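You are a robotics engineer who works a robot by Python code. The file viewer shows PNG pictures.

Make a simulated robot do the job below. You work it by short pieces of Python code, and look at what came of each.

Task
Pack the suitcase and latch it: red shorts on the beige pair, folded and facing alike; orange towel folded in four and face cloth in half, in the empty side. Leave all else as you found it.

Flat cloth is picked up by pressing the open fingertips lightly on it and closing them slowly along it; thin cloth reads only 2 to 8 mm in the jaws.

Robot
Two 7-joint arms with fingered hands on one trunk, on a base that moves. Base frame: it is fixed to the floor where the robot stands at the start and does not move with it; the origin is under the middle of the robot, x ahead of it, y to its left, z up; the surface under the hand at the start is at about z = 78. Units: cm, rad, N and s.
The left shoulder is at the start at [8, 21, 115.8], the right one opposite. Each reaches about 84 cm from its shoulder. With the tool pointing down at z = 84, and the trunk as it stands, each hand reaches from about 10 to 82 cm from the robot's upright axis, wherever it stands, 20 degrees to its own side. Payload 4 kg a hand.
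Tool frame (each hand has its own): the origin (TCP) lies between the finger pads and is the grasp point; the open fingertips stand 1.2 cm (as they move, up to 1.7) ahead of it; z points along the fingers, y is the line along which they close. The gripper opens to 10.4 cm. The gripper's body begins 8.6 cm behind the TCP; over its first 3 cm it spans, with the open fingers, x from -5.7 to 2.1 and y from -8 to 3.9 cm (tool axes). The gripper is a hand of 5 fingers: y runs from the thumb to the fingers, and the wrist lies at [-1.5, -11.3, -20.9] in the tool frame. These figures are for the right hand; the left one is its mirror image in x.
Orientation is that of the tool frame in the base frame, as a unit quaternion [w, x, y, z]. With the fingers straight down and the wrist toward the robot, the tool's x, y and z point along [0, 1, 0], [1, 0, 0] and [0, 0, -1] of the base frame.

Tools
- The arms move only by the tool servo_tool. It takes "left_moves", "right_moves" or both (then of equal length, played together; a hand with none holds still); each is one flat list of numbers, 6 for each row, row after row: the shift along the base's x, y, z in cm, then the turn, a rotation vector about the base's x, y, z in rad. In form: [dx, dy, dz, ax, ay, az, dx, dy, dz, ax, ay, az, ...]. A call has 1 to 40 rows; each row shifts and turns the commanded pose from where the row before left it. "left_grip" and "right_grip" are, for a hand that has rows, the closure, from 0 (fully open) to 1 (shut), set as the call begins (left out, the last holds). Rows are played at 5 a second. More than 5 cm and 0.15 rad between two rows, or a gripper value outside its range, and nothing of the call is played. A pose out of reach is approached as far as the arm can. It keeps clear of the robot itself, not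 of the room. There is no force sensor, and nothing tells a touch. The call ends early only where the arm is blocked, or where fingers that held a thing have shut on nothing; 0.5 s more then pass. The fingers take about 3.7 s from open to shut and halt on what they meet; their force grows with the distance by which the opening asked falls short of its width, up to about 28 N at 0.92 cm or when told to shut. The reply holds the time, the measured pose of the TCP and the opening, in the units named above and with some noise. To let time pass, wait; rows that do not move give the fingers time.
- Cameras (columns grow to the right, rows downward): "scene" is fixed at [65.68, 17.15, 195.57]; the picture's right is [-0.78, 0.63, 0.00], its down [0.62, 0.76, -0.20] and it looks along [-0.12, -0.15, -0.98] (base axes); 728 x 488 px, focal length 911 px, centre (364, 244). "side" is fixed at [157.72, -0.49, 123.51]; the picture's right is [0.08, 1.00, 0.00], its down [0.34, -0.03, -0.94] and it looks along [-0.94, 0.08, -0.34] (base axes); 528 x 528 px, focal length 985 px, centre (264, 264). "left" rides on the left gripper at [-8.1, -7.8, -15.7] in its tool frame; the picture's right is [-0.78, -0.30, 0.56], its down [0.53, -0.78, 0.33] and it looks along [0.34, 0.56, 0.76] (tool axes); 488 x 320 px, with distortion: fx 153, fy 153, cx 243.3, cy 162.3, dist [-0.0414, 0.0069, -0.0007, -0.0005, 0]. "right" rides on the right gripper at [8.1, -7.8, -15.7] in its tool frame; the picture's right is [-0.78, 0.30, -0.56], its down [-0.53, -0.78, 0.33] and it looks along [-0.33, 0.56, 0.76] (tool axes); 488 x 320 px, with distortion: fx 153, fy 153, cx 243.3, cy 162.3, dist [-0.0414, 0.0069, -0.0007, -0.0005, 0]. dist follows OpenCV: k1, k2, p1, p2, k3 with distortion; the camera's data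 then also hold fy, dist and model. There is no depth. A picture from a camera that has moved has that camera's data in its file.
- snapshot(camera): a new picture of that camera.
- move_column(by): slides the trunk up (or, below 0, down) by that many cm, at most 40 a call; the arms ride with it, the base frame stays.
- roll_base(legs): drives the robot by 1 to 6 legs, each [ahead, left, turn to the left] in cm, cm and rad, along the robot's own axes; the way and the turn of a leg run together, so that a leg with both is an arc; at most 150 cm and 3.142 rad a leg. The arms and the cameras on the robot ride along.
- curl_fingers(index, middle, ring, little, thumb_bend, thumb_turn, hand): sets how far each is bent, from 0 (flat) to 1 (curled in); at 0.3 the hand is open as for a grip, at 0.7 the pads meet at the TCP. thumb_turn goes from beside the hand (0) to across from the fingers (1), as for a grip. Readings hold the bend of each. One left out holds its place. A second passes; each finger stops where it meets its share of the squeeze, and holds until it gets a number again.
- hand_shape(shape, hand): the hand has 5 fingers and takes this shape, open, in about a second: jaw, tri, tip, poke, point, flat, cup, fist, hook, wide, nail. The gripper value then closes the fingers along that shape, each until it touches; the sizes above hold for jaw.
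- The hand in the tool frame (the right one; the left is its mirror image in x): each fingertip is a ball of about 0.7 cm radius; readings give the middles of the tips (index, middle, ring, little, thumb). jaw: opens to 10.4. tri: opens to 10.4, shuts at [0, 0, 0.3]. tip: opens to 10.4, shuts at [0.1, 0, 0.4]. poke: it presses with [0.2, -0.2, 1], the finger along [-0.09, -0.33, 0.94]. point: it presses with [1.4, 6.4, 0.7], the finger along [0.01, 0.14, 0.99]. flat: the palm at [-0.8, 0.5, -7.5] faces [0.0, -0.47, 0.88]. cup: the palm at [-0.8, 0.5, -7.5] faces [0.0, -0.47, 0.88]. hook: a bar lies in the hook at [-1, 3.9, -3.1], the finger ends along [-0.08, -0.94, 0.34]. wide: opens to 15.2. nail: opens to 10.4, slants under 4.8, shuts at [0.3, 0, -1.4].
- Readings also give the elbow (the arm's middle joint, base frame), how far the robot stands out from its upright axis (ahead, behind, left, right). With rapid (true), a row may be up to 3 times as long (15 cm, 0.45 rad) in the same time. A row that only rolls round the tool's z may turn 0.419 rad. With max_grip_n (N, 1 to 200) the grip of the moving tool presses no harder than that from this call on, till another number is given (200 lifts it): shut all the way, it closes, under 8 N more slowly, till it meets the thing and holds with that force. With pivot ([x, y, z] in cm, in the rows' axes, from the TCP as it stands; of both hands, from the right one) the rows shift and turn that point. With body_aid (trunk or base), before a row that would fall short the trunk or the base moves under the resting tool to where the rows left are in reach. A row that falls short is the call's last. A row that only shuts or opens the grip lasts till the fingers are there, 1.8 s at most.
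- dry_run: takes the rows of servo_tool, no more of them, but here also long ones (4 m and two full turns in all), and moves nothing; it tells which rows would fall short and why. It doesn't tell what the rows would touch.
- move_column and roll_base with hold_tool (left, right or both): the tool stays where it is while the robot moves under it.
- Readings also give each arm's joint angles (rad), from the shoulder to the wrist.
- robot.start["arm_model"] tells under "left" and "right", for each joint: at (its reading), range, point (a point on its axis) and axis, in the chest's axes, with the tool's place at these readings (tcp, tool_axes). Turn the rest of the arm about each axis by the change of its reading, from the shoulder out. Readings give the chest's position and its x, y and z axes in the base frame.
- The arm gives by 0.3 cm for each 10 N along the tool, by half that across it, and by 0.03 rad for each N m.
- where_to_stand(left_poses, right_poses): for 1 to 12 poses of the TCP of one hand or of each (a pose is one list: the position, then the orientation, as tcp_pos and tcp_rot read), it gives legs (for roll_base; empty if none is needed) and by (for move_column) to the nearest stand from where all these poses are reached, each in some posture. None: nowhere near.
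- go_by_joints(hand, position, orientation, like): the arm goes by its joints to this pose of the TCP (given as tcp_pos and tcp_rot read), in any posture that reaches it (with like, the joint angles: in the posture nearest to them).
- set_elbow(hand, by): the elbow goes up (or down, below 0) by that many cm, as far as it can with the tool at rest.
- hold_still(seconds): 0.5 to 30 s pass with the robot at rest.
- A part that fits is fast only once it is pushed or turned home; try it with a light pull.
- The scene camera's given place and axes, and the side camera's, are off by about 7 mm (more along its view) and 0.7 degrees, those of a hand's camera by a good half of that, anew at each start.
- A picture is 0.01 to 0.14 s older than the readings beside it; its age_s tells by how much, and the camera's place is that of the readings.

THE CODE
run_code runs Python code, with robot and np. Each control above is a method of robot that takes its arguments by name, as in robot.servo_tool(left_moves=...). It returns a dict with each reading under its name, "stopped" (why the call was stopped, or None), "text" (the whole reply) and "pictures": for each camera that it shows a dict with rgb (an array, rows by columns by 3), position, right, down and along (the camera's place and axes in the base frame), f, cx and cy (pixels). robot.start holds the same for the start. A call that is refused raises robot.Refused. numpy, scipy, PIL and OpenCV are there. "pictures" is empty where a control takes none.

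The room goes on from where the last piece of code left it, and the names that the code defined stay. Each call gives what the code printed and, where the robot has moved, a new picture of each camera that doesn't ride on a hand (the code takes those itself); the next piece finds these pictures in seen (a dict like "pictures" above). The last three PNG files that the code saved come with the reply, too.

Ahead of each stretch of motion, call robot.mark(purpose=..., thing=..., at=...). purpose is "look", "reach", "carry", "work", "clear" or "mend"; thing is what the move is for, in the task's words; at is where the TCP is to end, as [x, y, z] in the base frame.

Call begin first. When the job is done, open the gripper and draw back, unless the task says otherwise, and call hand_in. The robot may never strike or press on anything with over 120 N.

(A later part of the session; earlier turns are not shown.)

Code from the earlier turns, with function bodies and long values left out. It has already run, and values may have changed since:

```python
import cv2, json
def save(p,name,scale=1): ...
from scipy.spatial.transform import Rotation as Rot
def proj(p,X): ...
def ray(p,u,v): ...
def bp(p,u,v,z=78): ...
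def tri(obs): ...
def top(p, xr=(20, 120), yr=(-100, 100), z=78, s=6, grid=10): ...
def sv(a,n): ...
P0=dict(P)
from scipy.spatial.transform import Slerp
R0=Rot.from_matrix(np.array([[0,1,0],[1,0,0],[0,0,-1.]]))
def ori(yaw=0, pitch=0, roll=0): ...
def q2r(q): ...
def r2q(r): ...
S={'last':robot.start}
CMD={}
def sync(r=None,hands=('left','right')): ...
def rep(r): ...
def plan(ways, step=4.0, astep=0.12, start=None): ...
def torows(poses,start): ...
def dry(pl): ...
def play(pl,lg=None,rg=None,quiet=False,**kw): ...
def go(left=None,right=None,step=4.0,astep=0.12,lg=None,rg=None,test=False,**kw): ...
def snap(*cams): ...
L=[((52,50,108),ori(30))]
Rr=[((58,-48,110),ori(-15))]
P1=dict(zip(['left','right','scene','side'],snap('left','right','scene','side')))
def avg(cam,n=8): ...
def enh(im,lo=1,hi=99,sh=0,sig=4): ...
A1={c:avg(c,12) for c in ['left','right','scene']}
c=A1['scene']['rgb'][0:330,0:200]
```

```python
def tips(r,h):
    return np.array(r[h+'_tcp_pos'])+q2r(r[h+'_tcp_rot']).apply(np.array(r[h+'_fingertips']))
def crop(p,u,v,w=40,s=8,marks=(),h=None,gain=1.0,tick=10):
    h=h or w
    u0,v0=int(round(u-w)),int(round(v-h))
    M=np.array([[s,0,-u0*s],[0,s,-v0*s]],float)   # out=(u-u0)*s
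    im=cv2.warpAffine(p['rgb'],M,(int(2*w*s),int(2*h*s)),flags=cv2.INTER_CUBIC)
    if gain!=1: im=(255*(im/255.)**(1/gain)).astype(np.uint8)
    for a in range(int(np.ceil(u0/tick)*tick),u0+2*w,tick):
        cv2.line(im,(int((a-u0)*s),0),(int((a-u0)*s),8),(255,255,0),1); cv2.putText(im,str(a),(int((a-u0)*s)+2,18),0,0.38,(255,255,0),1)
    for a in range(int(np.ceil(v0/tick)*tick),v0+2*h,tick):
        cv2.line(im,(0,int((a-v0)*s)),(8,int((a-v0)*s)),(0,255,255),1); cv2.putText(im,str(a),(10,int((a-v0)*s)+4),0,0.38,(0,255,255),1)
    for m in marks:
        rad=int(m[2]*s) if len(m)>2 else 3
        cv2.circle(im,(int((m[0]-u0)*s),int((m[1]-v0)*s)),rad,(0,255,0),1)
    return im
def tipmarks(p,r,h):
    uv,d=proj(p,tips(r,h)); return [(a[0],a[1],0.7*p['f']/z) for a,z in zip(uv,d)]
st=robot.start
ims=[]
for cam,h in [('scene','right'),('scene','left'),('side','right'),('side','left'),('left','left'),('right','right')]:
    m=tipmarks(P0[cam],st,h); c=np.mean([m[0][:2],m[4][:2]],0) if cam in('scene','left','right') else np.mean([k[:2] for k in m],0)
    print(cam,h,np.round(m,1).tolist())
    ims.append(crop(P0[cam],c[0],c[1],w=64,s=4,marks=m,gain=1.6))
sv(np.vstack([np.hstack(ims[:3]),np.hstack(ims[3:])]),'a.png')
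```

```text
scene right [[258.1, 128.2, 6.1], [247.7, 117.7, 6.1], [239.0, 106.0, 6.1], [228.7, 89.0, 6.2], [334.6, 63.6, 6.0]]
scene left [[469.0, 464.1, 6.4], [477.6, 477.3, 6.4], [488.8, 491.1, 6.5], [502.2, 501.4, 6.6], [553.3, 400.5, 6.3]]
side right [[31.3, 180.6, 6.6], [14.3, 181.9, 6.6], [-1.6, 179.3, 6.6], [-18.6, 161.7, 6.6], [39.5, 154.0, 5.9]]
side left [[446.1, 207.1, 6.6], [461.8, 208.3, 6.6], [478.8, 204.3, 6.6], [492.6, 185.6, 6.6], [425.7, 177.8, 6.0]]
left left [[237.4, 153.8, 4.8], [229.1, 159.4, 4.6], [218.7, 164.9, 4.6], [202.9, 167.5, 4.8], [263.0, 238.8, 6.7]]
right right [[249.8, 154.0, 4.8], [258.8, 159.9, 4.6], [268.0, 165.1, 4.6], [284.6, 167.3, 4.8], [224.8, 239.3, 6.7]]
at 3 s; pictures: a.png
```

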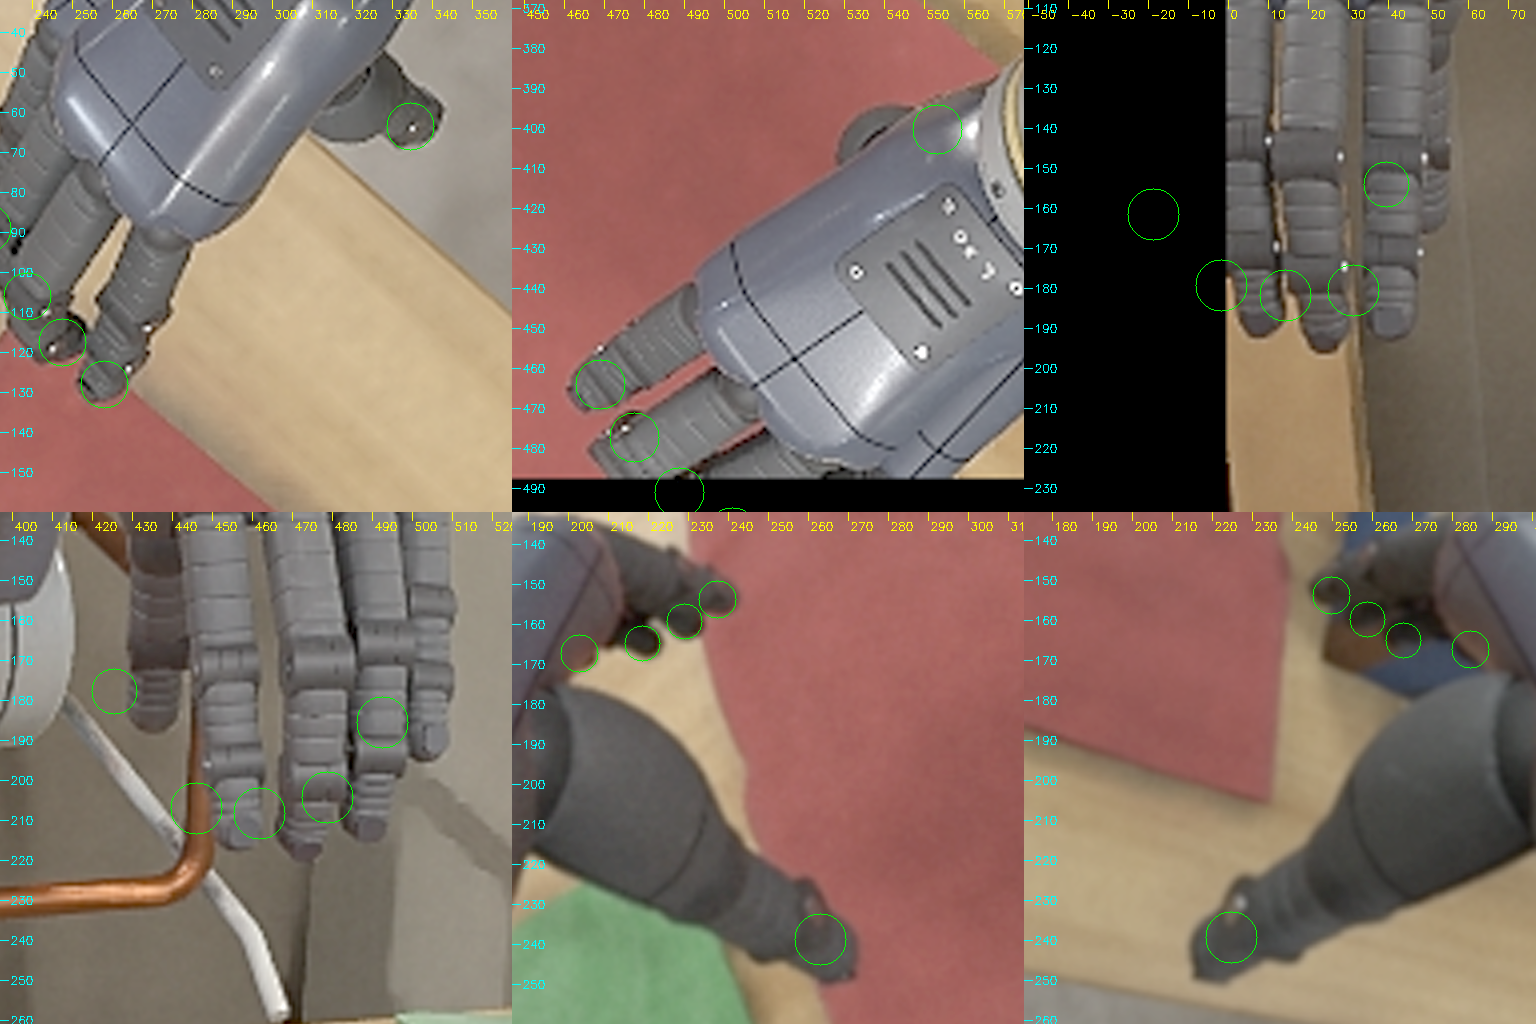

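```python
LM={'RH':bp(A1['scene'],240,109),'RI':bp(A1['scene'],400,244),'LI':bp(A1['scene'],439,277),'LH':bp(A1['scene'],612,422),'CR':bp(A1['scene'],325,370),'RW':bp(A1['scene'],52,443),'LW':np.array([92,32.5,78]),'G1':bp(A1['scene'],684,411),'SC':bp(A1['scene'],172,158)}
print(LM)
views={'sc':A1['scene'],'l0':P0['left'],'l1':A1['left'],'r0':P0['right'],'r1':A1['right'],'sd':P1['side']}
tiles=[]
for n,X in LM.items():
    for vn,p in views.items():
        uv,d=proj(p,X)
        H,W=p['rgb'].shape[:2]
        if d>0 and 2<uv[0]<W-2 and 2<uv[1]<H-2:
            w=20 if vn=='sd' else 10
            im=crop(p,uv[0],uv[1],w=w,s=100/w,marks=[uv],tick=w//2,gain=1.3)
            cv2.putText(im,f'{n} {vn} {uv[0]:.1f},{uv[1]:.1f}',(20,195),0,0.45,(255,255,255),1)
            tiles.append(im)
while len(tiles)%7: tiles.append(np.zeros_like(tiles[0]))
sv(np.vstack([np.hstack(tiles[i:i+7]) for i in range(0,len(tiles),7)]),'a.png')
```

```text
{'RH': array([ 52.05, -26.56,  78.  ]), 'RI': array([47.  ,  1.56, 78.  ]), 'LI': array([45.83,  8.17, 78.  ]), 'LH': array([40.69, 36.23, 78.  ]), 'CR': array([64.93,  8.26, 78.  ]), 'RW': array([97.41, -6.21, 78.  ]), 'LW': array([92. , 32.5, 78. ]), 'G1': array([32.66, 40.95, 78.  ]), 'SC': array([ 63.36, -26.79,  78.  ])}
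at 3 s; pictures: a.png
```

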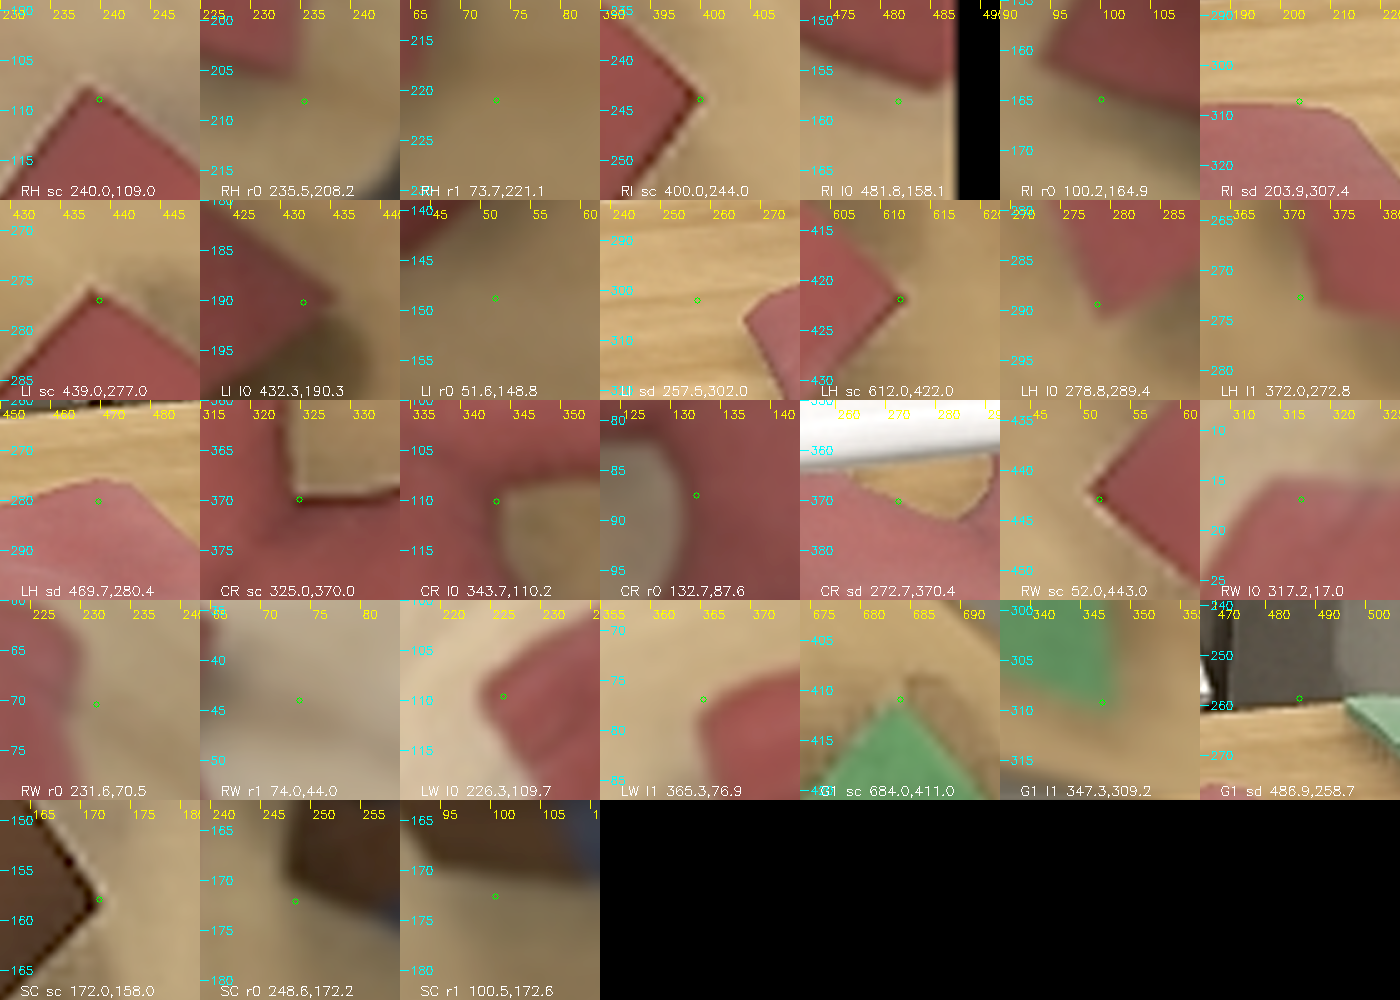

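```python
from scipy.optimize import least_squares
CAL={c:np.zeros(6) for c in ['scene','side','left','right']}
def cor(p,c,cal=None):
    x=(cal or CAL)[c]; B=np.stack([p['right'],p['down'],p['along']],1)
    U,_,Vt=np.linalg.svd(B);B=U@Vt
    q=dict(p); q['position']=p['position']+B@x[:3]; B2=B@Rot.from_rotvec(x[3:]).as_matrix()
    q['right'],q['down'],q['along']=B2.T; return q
VW={'sc':('scene',A1['scene']),'l0':('left',P0['left']),'l1':('left',A1['left']),'r0':('right',P0['right']),'r1':('right',A1['right']),'sd':('side',P1['side'])}
OB={'RH':{'sc':(238.7,107.7),'r0':(235,206.5),'r1':(66.1,218.9)},
'RI':{'sc':(399.5,243.7),'r0':(94.3,161.3),'sd':(211,309)},
'LI':{'sc':(438.3,276),'l0':(436,189.7),'r0':(41.3,144.8),'sd':(266.5,305.5)},
'LH':{'sc':(612.3,421.7),'l0':(279.5,291.3),'l1':(374,274.3),'sd':(474,277)},
'CR':{'sc':(324.3,370.3),'l0':(344,109),'r0':(129,82.5),'sd':(285,374.5)},
'RW':{'sc':(50.7,442.2),'l0':(314.5,15),'r0':(230,63.5),'r1':(65,36.5)},
'LW':{'l0':(223.7,108.7),'l1':(364.5,78)},
'G1':{'sc':(684,411),'l1':(348.3,310),'sd':(496,259.3)},
'SC':{'sc':(172,158.3),'r0':(247.7,171),'r1':(94.8,169.8)}}
tl,tr=tips(st,'left'),tips(st,'right')
KN=[('sc',tr[0],(257.5,127),1.5),('sc',tl[0],(467.5,464),1.5),('sc',tr[4],(336,62),3),
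('sd',tr[0],(40.5,186.5),1.5),('sd',tr[1],(23.7,189.5),1.5),('sd',tr[2],(7.7,185.5),1.5),('sd',tl[0],(456.3,211),1.5),('sd',tl[1],(472.3,213.5),1.5),('sd',tl[2],(488.5,209),1.5),('sd',tl[3],(503.5,190),1.5),('sd',tl[4],(436,182),1.5)]
def bundle(verbose=True):
    names=list(OB); cams=list(CAL)
    def unpack(x): return {c:x[6*i:6*i+6] for i,c in enumerate(cams)},x[24:].reshape(-1,3)
    def res(x,show=False):
        cal,X=unpack(x); out=[]
        V={k:cor(p,c,cal) for k,(c,p) in VW.items()}
        for n,Xi in zip(names,X):
            e={k:proj(V[k],Xi)[0]-uv for k,uv in OB[n].items()}
            for k in e: out+=list(e[k]/(2.0 if VW[k][0]=='side' else 0.7))
            if show: print(n,np.round(Xi,2),{k:np.round(v,1).tolist() for k,v in e.items()})
        for k,Xi,uv,s in KN:
            e=proj(V[k],Xi)[0]-uv; out+=list(e/s)
            if show: print(k,np.round(e,1),end=';')
        for c in cams:
            sp,sr=((0.5,0.009) if c in('scene','side') else (0.3,0.006))
            out+=list(cal[c][:3]/np.array([sp,sp,sp*1.6]))+list(cal[c][3:]/sr)
        return np.array(out)
    X0=[tri([(VW[k][1],*uv) for k,uv in OB[n].items()])[0] for n in names]
    s=least_squares(res,np.r_[np.zeros(24),np.ravel(X0)],loss='soft_l1',f_scale=2)
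    cal,X=unpack(s.x); CAL.update(cal)
    if verbose:
        res(s.x,True); print()
        for c in cams: print(c,np.round(cal[c][:3],2),np.round(np.degrees(cal[c][3:]),2))
    return dict(zip(names,X))
PT=bundle()
sc=cor(A1['scene'],'scene')
for z in (20,25,30,35): print(z,[bp(sc,u,v,z).tolist() for u,v in [(565,92),(623,160),(668,123),(441,100),(436,176),(560,275),(690,205)]])
```

```text
RH [ 52.24 -26.38  78.65] {'sc': [0.2, 0.1], 'r0': [0.3, -0.3], 'r1': [0.2, 0.2]}
RI [47.03  1.55 78.48] {'sc': [-0.4, -0.2], 'r0': [-0.2, 0.0], 'sd': [2.1, 0.4]}
LI [45.68  8.1  78.45] {'sc': [0.6, -0.2], 'l0': [-0.4, -0.4], 'r0': [0.2, 0.3], 'sd': [-0.3, -2.0]}
LH [40.48 35.98 78.9 ] {'sc': [-0.1, -0.4], 'l0': [-0.2, 0.1], 'l1': [0.2, -0.1], 'sd': [3.6, 0.8]}
CR [64.88  8.37 78.25] {'sc': [-0.5, -0.2], 'l0': [-0.4, 0.2], 'r0': [-0.6, 0.1], 'sd': [-1.1, -0.7]}
RW [97.05 -5.64 78.92] {'sc': [0.4, 0.6], 'l0': [1.0, -0.2], 'r0': [0.7, 1.7], 'r1': [0.1, -0.8]}
LW [90.39 32.85 79.43] {'l0': [0.1, 1.2], 'l1': [0.2, -0.7]}
G1 [32.44 40.79 78.37] {'sc': [-0.1, 0.4], 'l1': [0.1, 0.4], 'sd': [-0.9, 0.6]}
SC [ 63.45 -26.5   78.05] {'sc': [-0.0, -0.2], 'r0': [-0.4, -0.9], 'r1': [0.1, 0.3]}
sc [ 0.4 -0.3];sc [-0.7  1.1];sc [-0.9  0.6];sd [-0.   0.5];sd [-0.2 -1.1];sd [-0.1  0.4];sd [-0.1  0.8];sd [-0.3 -0.6];sd [ 0.6 -0.2];sd [-0.6  0. ];sd [-0.7  0.3];
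scene [-0.05  0.2   0.27] [ 0.08  0.08 -0.44]
side [-0.39 -0.21  0.25] [ 0.21 -0.35  0.23]
left [-0.25  0.06  0.09] [-0.13  0.32  0.04]
right [0.17 0.34 0.83] [-0.09  0.07 -0.14]
20 [[-8.59, -9.78, 20.0], [-8.24, 8.33, 20.0], [-20.56, 8.17, 20.0], [12.28, -24.14, 20.0], [23.23, -12.41, 20.0], [16.98, 18.13, 20.0], [-12.46, 23.54, 20.0]]
25 [[-6.47, -9.01, 25.0], [-6.13, 8.58, 25.0], [-18.1, 8.43, 25.0], [13.81, -22.96, 25.0], [24.45, -11.56, 25.0], [18.38, 18.1, 25.0], [-10.23, 23.36, 25.0]]
30 [[-4.34, -8.24, 30.0], [-4.01, 8.83, 30.0], [-15.63, 8.69, 30.0], [15.34, -21.78, 30.0], [25.66, -10.72, 30.0], [19.77, 18.08, 30.0], [-8.0, 23.18, 30.0]]
35 [[-2.22, -7.47, 35.0], [-1.9, 9.09, 35.0], [-13.17, 8.95, 35.0], [16.86, -20.6, 35.0], [26.88, -9.87, 35.0], [21.16, 18.05, 35.0], [-5.76, 23.0, 35.0]]
at 3 s; pictures: none, as the robot has not moved
```

```python
sc=cor(A1['scene'],'scene'); r1=cor(A1['right'],'right'); r0=cor(P0['right'],'right'); l1=cor(A1['left'],'left'); l0=cor(P0['left'],'left')
def px(u,v,s): return (u+0.5)/s-0.5,(v+0.5)/s-0.5
tb=[bp(l1,*px(603,727,2.5)),bp(l1,*px(606,267,2.5)),bp(r1,*px(717,616,2.5))]
print('table',tb, np.degrees(np.arctan2(tb[2][0]-tb[0][0],tb[0][1]-tb[2][1])))
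TH=np.radians(8.4)
RT=Rot.from_euler('z',TH)
def W(u,v,z=78): return RT.apply([u,v,z])
def T(X): return np.round(RT.inv().apply(X),2)
def O(yaw=0,pitch=0,roll=0): return ori(yaw+np.degrees(TH),pitch,roll)
def topT(p,ur,vr,z=78,s=8,grid=10):
    q=dict(p)
    for k in ['position','right','down','along']: q[k]=RT.inv().apply(p[k])
    return top(q,ur,vr,z,s,grid)
print([T(t) for t in tb]); print({k:T(v).tolist() for k,v in PT.items()})
print('top near-left',tri([(sc,153,133),(r1,*px(216,387,2.5))]))
print('top far-left',tri([(r0,*px(562,148,2)),(r1,*px(331,90,2.5))]))
print('top far-right',tri([(r0,*px(721,293,2)),(r1,*px(714,274,2.5))]))
print('lid right',tri([(r0,*px(918,191,2)),(r1,*px(903,76,2.5))]))
print('latch tip',tri([(sc,122,50.5),(r1,*px(389,484,2.5))]),tri([(sc,139,66),(r1,*px(350,483,2.5))]))
sv(topT(r1,(35,120),(-110,-10),z=88,s=11,grid=5),'a.png')
sv(topT(sc,(30,110),(-70,50),z=78.5,s=10,grid=5),'b.png')
sv(topT(l1,(30,110),(-5,70),z=78.5,s=11,grid=5),'c.png')
```

```text
table [array([27.05, 67.69, 78.  ]), array([96.1 , 78.38, 78.  ]), array([ 51.07, -91.37,  78.  ])] 8.587475602320618
[array([36.65, 63.01, 78.  ]), array([106.52,  63.5 ,  78.  ]), array([ 37.17, -97.85,  78.  ])]
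{'RH': [47.83, -33.73, 78.65], 'RI': [46.76, -5.34, 78.48], 'LI': [46.37, 1.34, 78.45], 'LH': [45.3, 29.68, 78.9], 'CR': [65.41, -1.2, 78.25], 'RW': [95.19, -19.76, 78.92], 'LW': [94.22, 19.3, 79.43], 'G1': [38.05, 35.61, 78.37], 'SC': [58.9, -35.49, 78.05]}
top near-left (array([ 63.56, -26.77,  88.15]), [array([ 0.2, -0. ]), array([ 0.1, -0.1])])
top far-left (array([ 99.12, -21.21,  88.48]), [array([ 0.1, -0.3]), array([0.1, 0.5])])
top far-right (array([112.66, -83.41,  87.3 ]), [array([-0.1,  0.5]), array([-0. , -0.5])])
lid right (array([117.08, -80.06, 124.3 ]), [array([-0.1,  0.2]), array([ 0.1, -0.2])])
latch tip (array([ 60.1 , -40.44,  83.46]), [array([-0.5,  0.1]), array([-0.2,  0.2])]) (array([ 59.54, -37.33,  83.31]), [array([ 0.1, -0. ]), array([ 0., -0.])])
at 3 s; pictures: a.png, b.png, c.png
```

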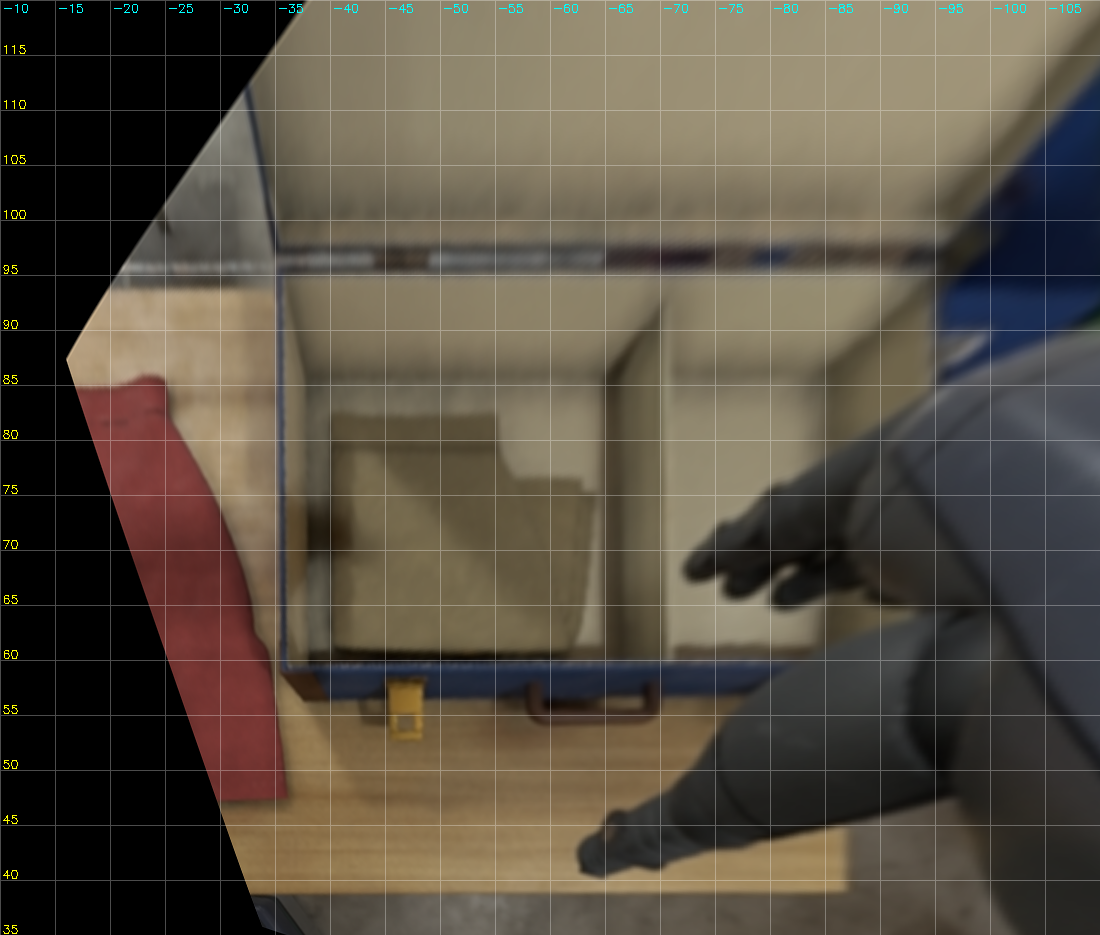

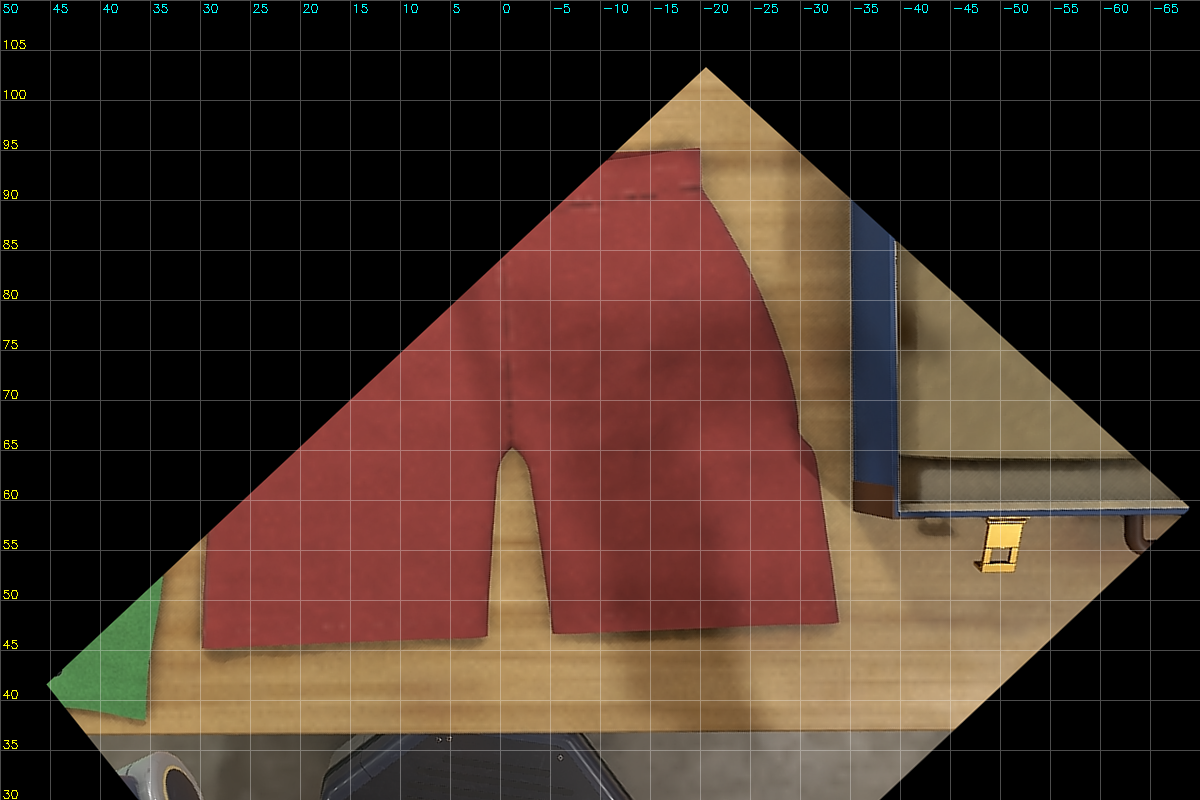

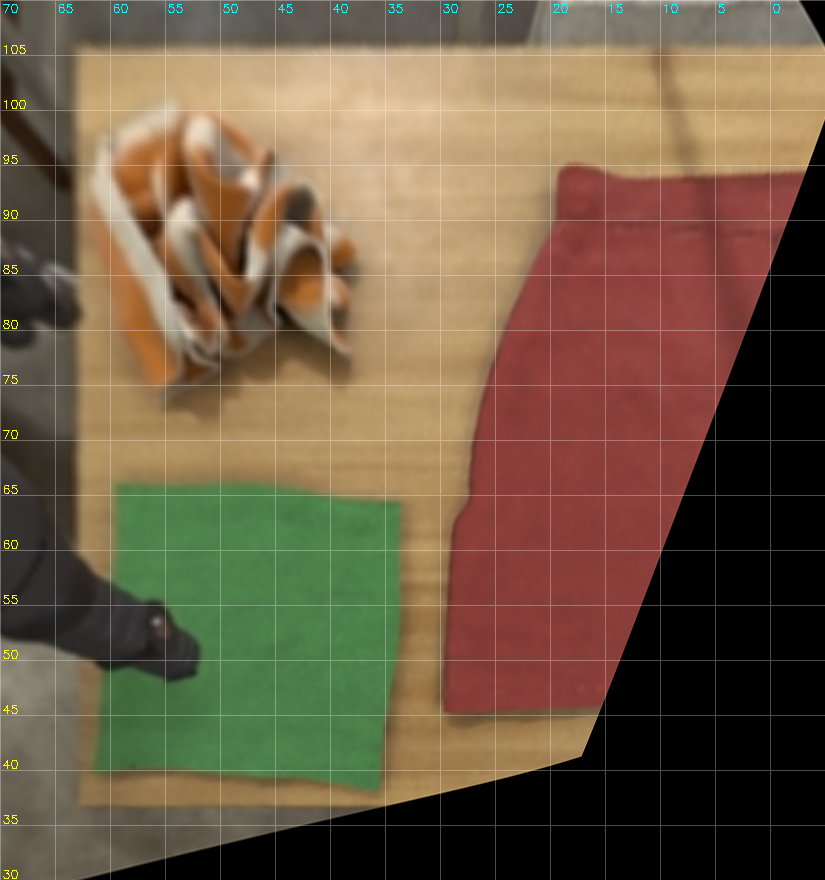

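```python
import io,contextlib
def basepose(r=None):
    b=(r or S['last'])['robot x, y, heading']; return np.array([b[0],b[1],0.]),Rot.from_euler('z',b[2])
def virt(p,r,ub,vb,hd,dz=0):
    # pose (p,r) as seen from a stand (ub,vb,hd deg in table axes, trunk dz), re-expressed for the present stand
    b0,B0=basepose(); b1=W(ub,vb,0); B1=Rot.from_euler('z',TH+np.radians(hd))
    M=B0*B1.inv()
    return b0+M.apply(np.array(p)-b1)-np.array([0,0,dz]),M*r
def vdry(ways,ub,vb,hd,dz=0):
    w={h:[virt(p,r,ub,vb,hd,dz) for p,r in ways[h]] for h in ways}
    r=robot.dry_run(**{h+'_moves':torows(w[h],CMD[h]) for h in w})
    print((ub,vb,hd,dz),'\n'.join(l for l in r['text'].split('\n') if 'fingertips' not in l)); return r
def legto(ub,vb,hd):
    b0,B0=basepose(); d=B0.inv().apply(W(ub,vb,0)-b0)
    return [float(d[0]),float(d[1]),float(TH+np.radians(hd)-S['last']['robot x, y, heading'][2])]
Lw=[(W(91.3,15.5,90),O(-90)),(W(91.3,15.5,79.5),O(-90)),(W(91.3,9,89),O(-85)),(W(91.6,0,92),O(-78)),(W(92,-8,88),O(-70)),(W(92,-12,81),O(-65)),(W(92,-16,90),O(-60))]
Rw=[(W(48,26,90),O(90)),(W(48,26,79.5),O(90)),(W(48,15,93),O(90,5)),(W(49,0,98),O(90,10)),(W(50,-16,92),O(90,20)),(W(50.5,-25,81),O(90,25)),(W(50.5,-30,90),O(80,20))]
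for stand in [(26,5,-15),(28,8,-15),(28,8,-25),(30,8,-15)]:
    d=vdry({'left':Lw,'right':Rw},*stand)
print({k:v for k,v in d.items() if k not in('pictures','text')})
```

```text
(26, 5, -15, 0) every row is in reach
(28, 8, -15, 0) every row is in reach
(28, 8, -25, 0) every row is in reach
(30, 8, -15, 0) every row is in reach
{'stopped': None, 'every row is in reach': '', 'left fingertips at the last pose, as now bent (base frame)': [[69.7, -11.9, 89.8], [71.0, -10.8, 89.7], [72.3, -9.7, 90.1], [73.1, -8.4, 92.0], [61.9, -3.2, 89.8]], 'right fingertips at the last pose, as now bent (base frame)': [[28.5, -26.3, 91.8], [30.2, -26.0, 91.7], [31.9, -26.0, 92.1], [33.5, -26.7, 93.8], [30.1, -37.2, 87.9]]}
at 3 s; pictures: scene, side
```

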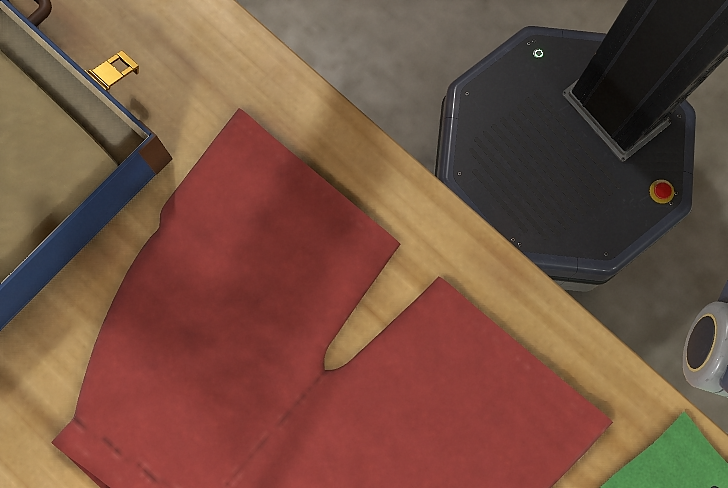

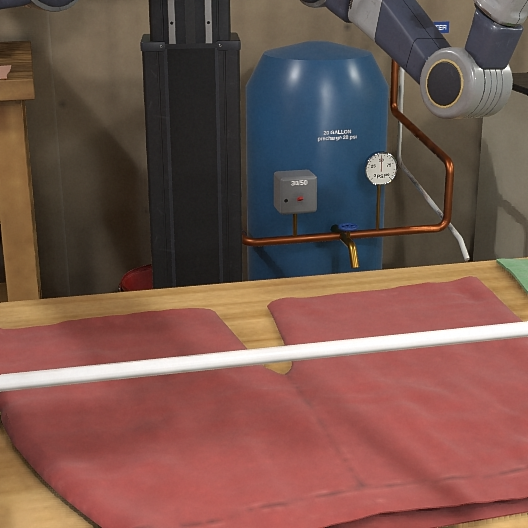

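```python
stand=(24,16,-30)
Lw[0]=(W(91.3,15.5,88),O(-90)); Rw[0]=(W(48,26,87),O(90))
d=vdry({'left':Lw,'right':Rw},*stand)
if 'every row is in reach' in d['text']:
    La=[virt(*Lw[0],*stand)];Ra=[virt(*Rw[0],*stand)]
    print(La[0][0],Ra[0][0])
    mid=lambda h,t,z: (np.r_[(CMD[h][0][:2]*0.4+t[0][:2]*0.6),z],Slerp([0,1],Rot.concatenate([CMD[h][1],t[1]]))(0.6))
    La=[mid('left',La[0],95)]+La; Ra=[mid('right',Ra[0],94)]+Ra
    d=go(La,Ra,test=True)
    if 'every row is in reach' in d['text']:
        robot.mark(purpose='reach',thing='red shorts, left edge',at=W(91.3,15.5,79.5).tolist())
        r=go(La,Ra,lg=0.5,rg=0.5)
        print(r['left_fingertips'],r['right_fingertips'],r['stands out'])
        a,b=snap('left','right'); save(a,'l.png',2);save(b,'r.png',2)
```

```text
(24, 16, -30, 0) every row is in reach
[58.50695868 32.90398781 88.        ] [15.78325764 20.26178192 87.        ]
DRY 22 rows: every row is in reach
left fingertips at the last pose, as now bent (base frame): [[60.8, 27.6, 87.7], [62.3, 28.4, 87.6], [63.9, 29.1, 88.0], [65.0, 30.2, 89.9], [55.5, 38.0, 87.8]]
right fingertips at the last pose, as now bent (base frame): [[12.2, 25.0, 86.8], [13.6, 25.9, 86.7], [15.1, 26.7, 87.1], [16.5, 27.3, 89.0], [18.6, 15.1, 86.9]]
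t 8.5 stopped None base [0.04, -0.43, 0.002] chest z 115.65
  left [58.46, 33.03, 87.95] err [-0.05  0.13 -0.05] [-0.006  0.     0.   ] gap 5.13 elb [29.3, 31.1, 96.9] q [ 0.44  0.96  0.03  0.95  0.65 -1.81 -1.31]
  right [15.68, 20.3, 87.03] err [-0.1   0.04  0.03] [-0.003  0.005  0.003] gap 5.16 elb [31.8, -15.6, 98.1] q [-0.3   0.96 -1.31  1.72  1.14 -1.25 -0.25]
[[-0.61, 3.24, 0.4], [1.07, 3.34, 0.4], [2.76, 3.35, -0.03], [4.19, 3.55, -1.26], [0.05, -3.4, 0.32]] [[0.6, 3.28, 0.4], [-1.13, 3.36, 0.41], [-2.79, 3.39, 0.02], [-4.2, 3.68, -1.17], [-0.06, -3.39, 0.32]] [66.0, 27.0, 50.0, 29.0]
at 9 s; pictures: scene, side, l.png, r.png
```

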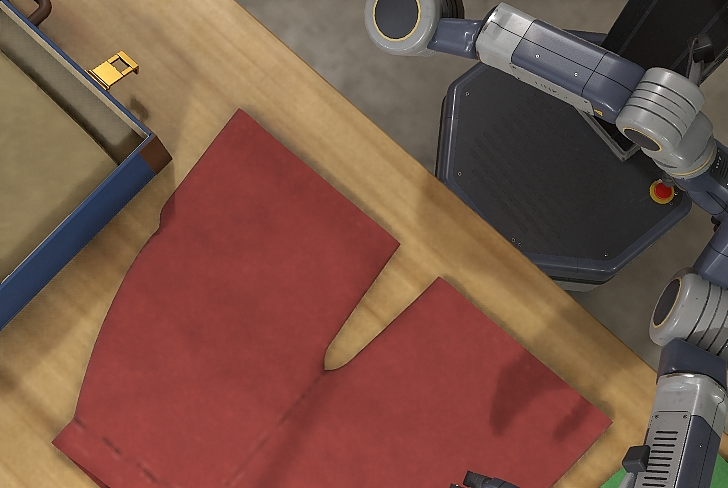

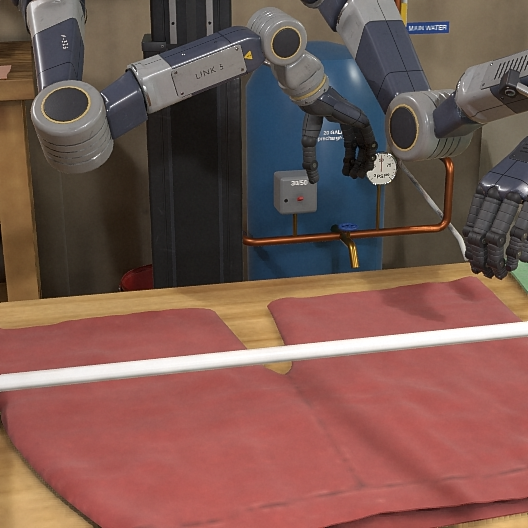

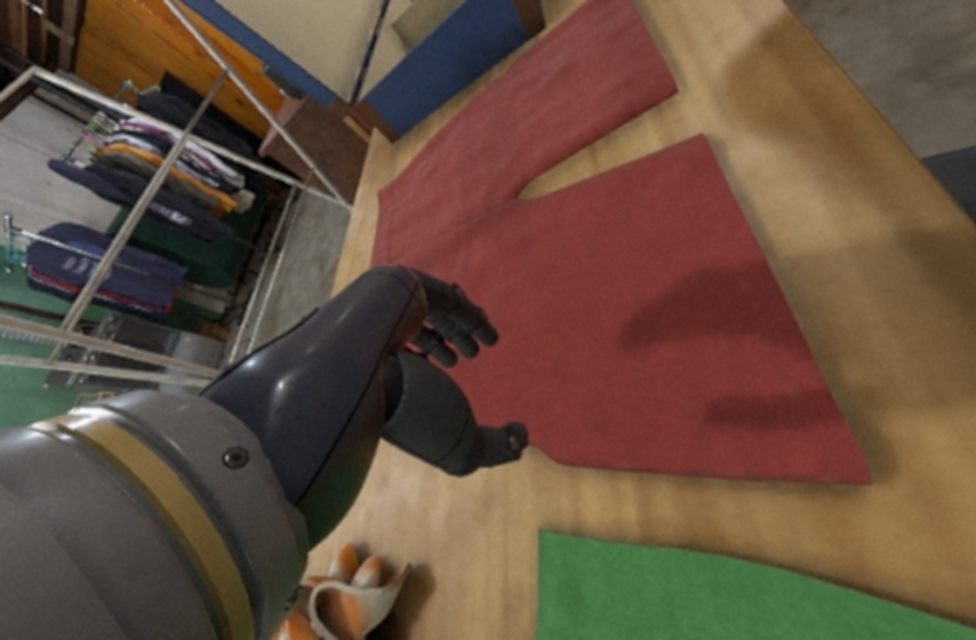

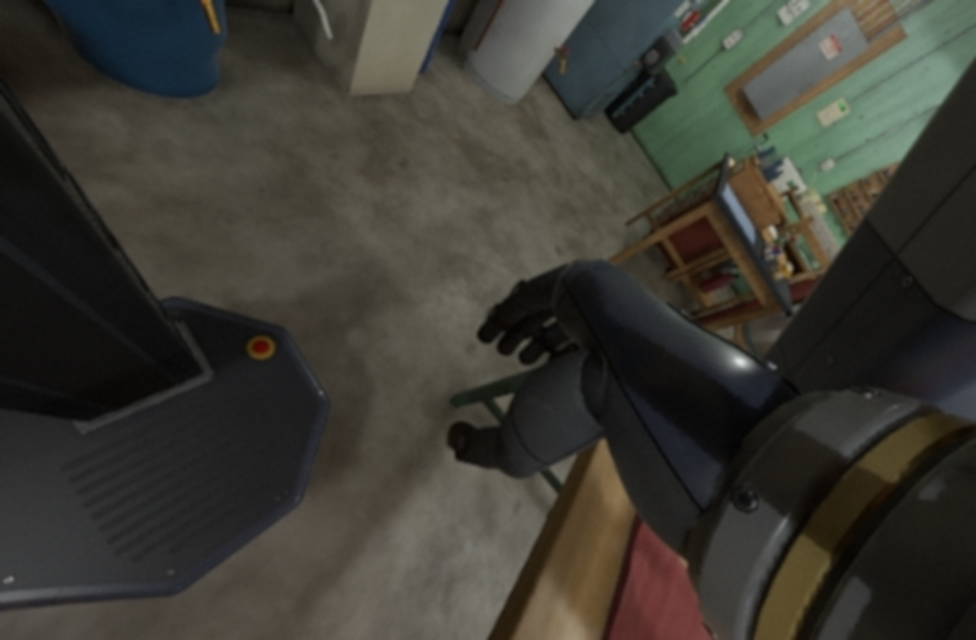

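```python
print('leg foot',T(bp(cor(b,'right'),*px(455,402,2),0)))
def roll(legs,**kw):
    b0,B0=basepose(); z0=S['last']['chest position'][2]
    r=robot.roll_base(legs=legs,**kw); S['last']=r
    sync(r)
    rep(r); b=r['robot x, y, heading']; print('  stand',T([b[0],b[1],0])[:2],round(np.degrees(b[2]-TH),1),' L',T(r['left_tcp_pos']),' R',T(r['right_tcp_pos']))
    return r
r=roll([legto(*stand)])
def csnap(c,n=1): return cor(avg(c,n) if n>1 else snap(c),c)
a=csnap('left',4);b=csnap('right',4)
save(a,'l.png',2);save(b,'r.png',2)
sv(np.hstack([topT(a,(75,105),(0,35),z=78.7,s=18,grid=5),topT(b,(33,63),(10,45),z=78.5,s=18,grid=5)]),'a.png')
```

```text
leg foot [40.98 58.79  0.  ]
t 11.1 stopped None base [24.65, 15.26, -0.375] chest z 115.65
  left [91.4, 24.38, 87.96] err [0. 0. 0.] [0. 0. 0.] gap 5.13 elb [63.6, 33.4, 96.9] q [ 0.44  0.96  0.03  0.95  0.65 -1.81 -1.31]
  right [46.89, 28.37, 87.07] err [0. 0. 0.] [0. 0. 0.] gap 5.16 elb [48.6, -11.0, 98.1] q [-0.3   0.96 -1.31  1.72  1.14 -1.25 -0.25]
  stand [26.61 11.5 ] -29.9  L [93.98 10.77 87.96]  R [50.53 21.22 87.07]
at 11 s; pictures: scene, side, l.png, r.png, a.png
```

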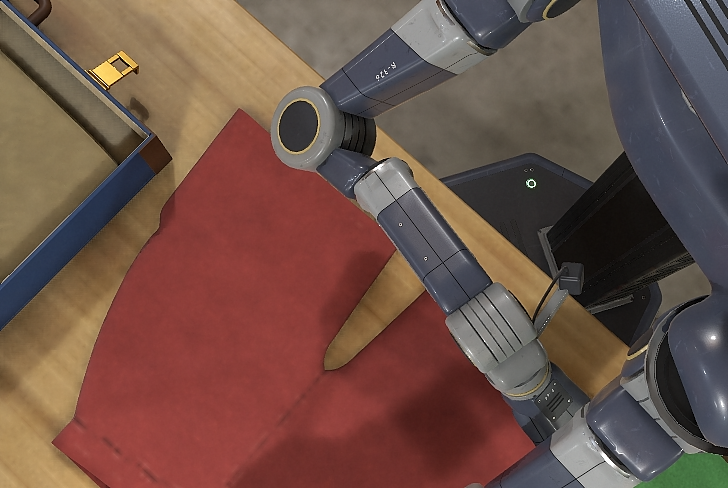

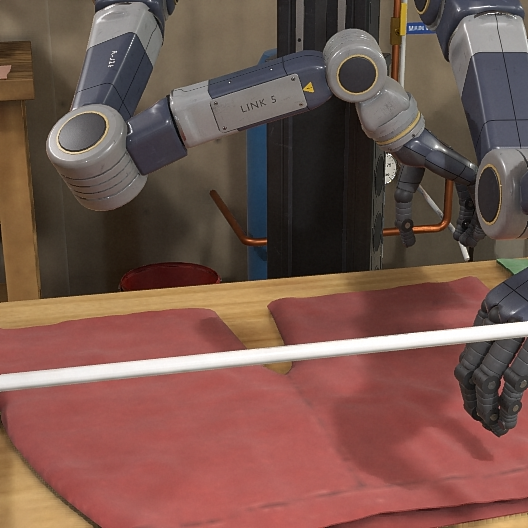

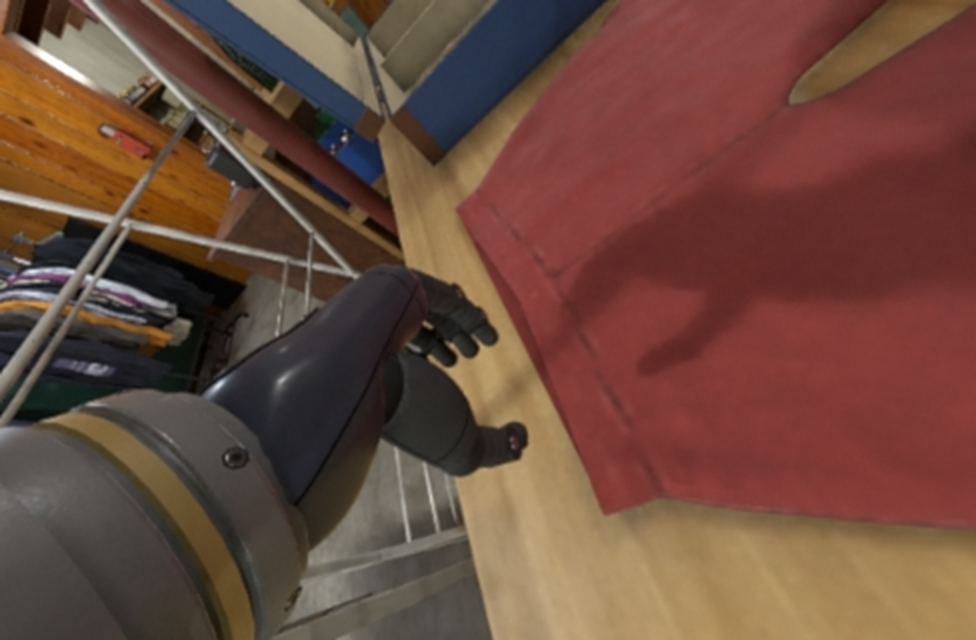

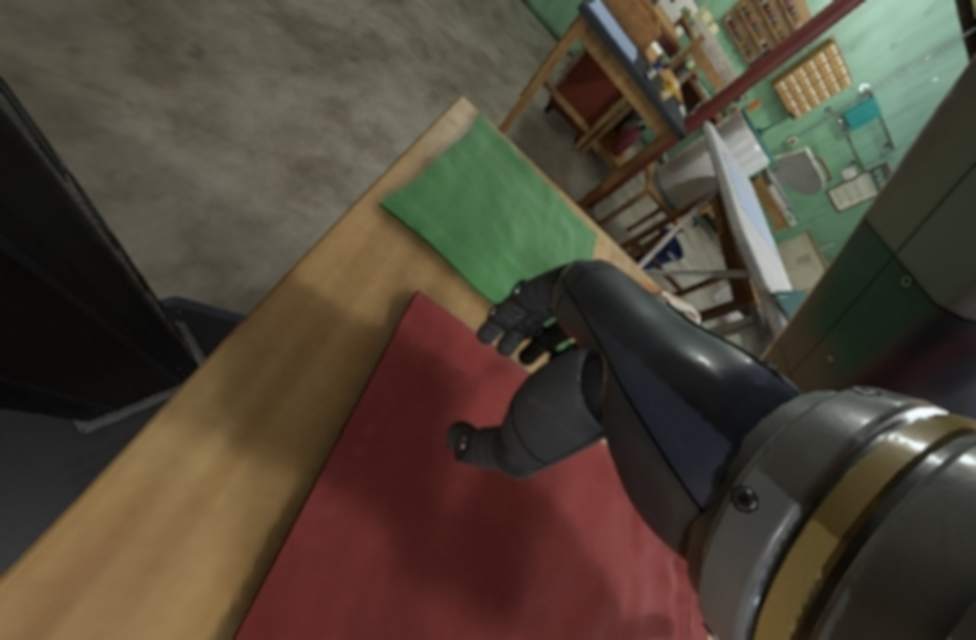

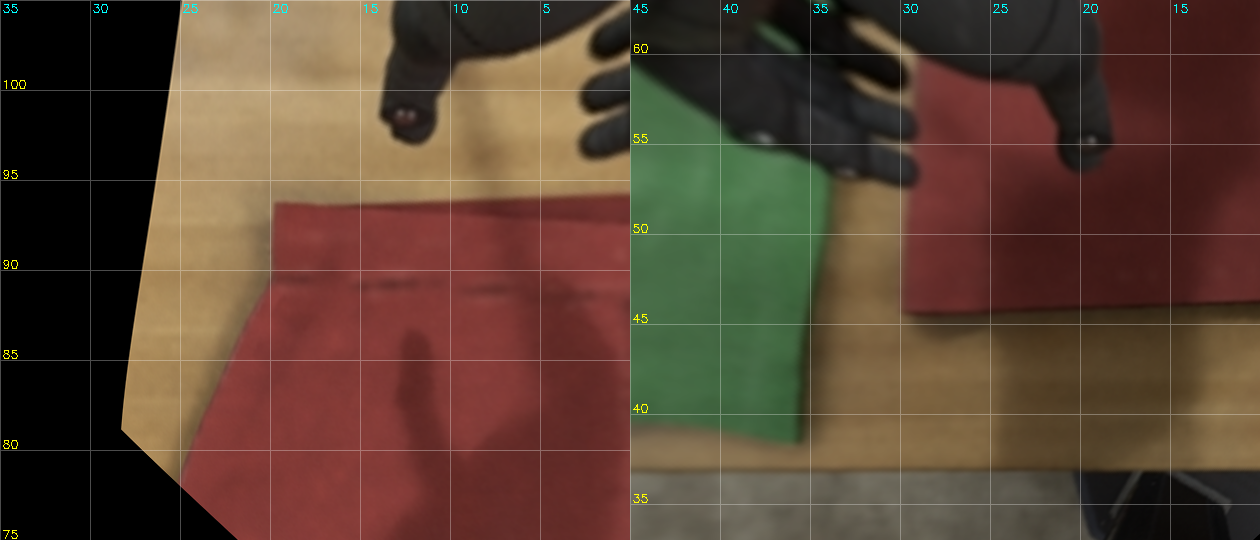

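```python
def legto(ub,vb,hd):
    b0,B0=basepose(); d=B0.inv().apply(W(ub,vb,0)-b0); th=float(TH+np.radians(hd)-S['last']['robot x, y, heading'][2])
    d=Rot.from_euler('z',-th/2).apply(d)/np.sinc(th/2/np.pi)
    return [float(d[0]),float(d[1]),th]
def dryw(left=None,right=None):
    w={h:x for h,x in (('left',left),('right',right)) if x}
    r=robot.dry_run(**{h+'_moves':torows(w[h],CMD[h]) for h in w})
    print('\n'.join(l for l in r['text'].split('\n') if 'fingertips' not in l)); return 'every row is in reach' in r['text']
def tipz(r=None):
    r=r or S['last']
    for h in('left','right'): print('  tips',h,np.round(RT.inv().apply(tips(r,h)),2).tolist(),r[h+'_bend'])
Lg=[(W(90.8,15.9,82),O(-90)),(W(90.8,15.9,79.4),O(-90))]; Rg=[(W(48,26,82),O(90)),(W(48,26,79.4),O(90))]
if dryw(Lg+Lw[2:],Rg+Rw[2:]):
    r=go(Lg,Rg,step=[3,1]); tipz()
    a=csnap('left');b=csnap('right');save(a,'l.png',2);save(b,'r.png',2)
```

```text
every row is in reach
t 12.6 stopped None base [24.65, 15.26, -0.375] chest z 115.66
  left [87.52, 29.01, 79.42] err [0.02 0.02 0.02] [-0.002 -0.004 -0.002] gap 5.13 elb [58.7, 34.9, 92.2] q [ 0.54  0.74  0.03  1.04  0.64 -1.76 -1.48]
  right [43.69, 32.75, 79.38] err [ 0.    0.02 -0.02] [0.002 0.002 0.002] gap 5.16 elb [46.4, -7.9, 95.0] q [-0.43  0.82 -1.4   1.58  0.96 -1.07 -0.23]
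  tips left [[90.2, 12.67, 79.03], [91.88, 12.57, 79.03], [93.57, 12.56, 79.47], [95.0, 12.36, 80.7], [90.88, 19.31, 79.09]] [0.5, 0.5, 0.5, 0.5, 0.5, 1.0]
  tips right [[47.4, 29.3, 78.99], [49.13, 29.38, 78.98], [50.79, 29.41, 79.36], [52.2, 29.7, 80.55], [48.07, 22.63, 79.05]] [0.5, 0.5, 0.5, 0.5, 0.5, 1.0]
at 13 s; pictures: scene, side, l.png, r.png
```

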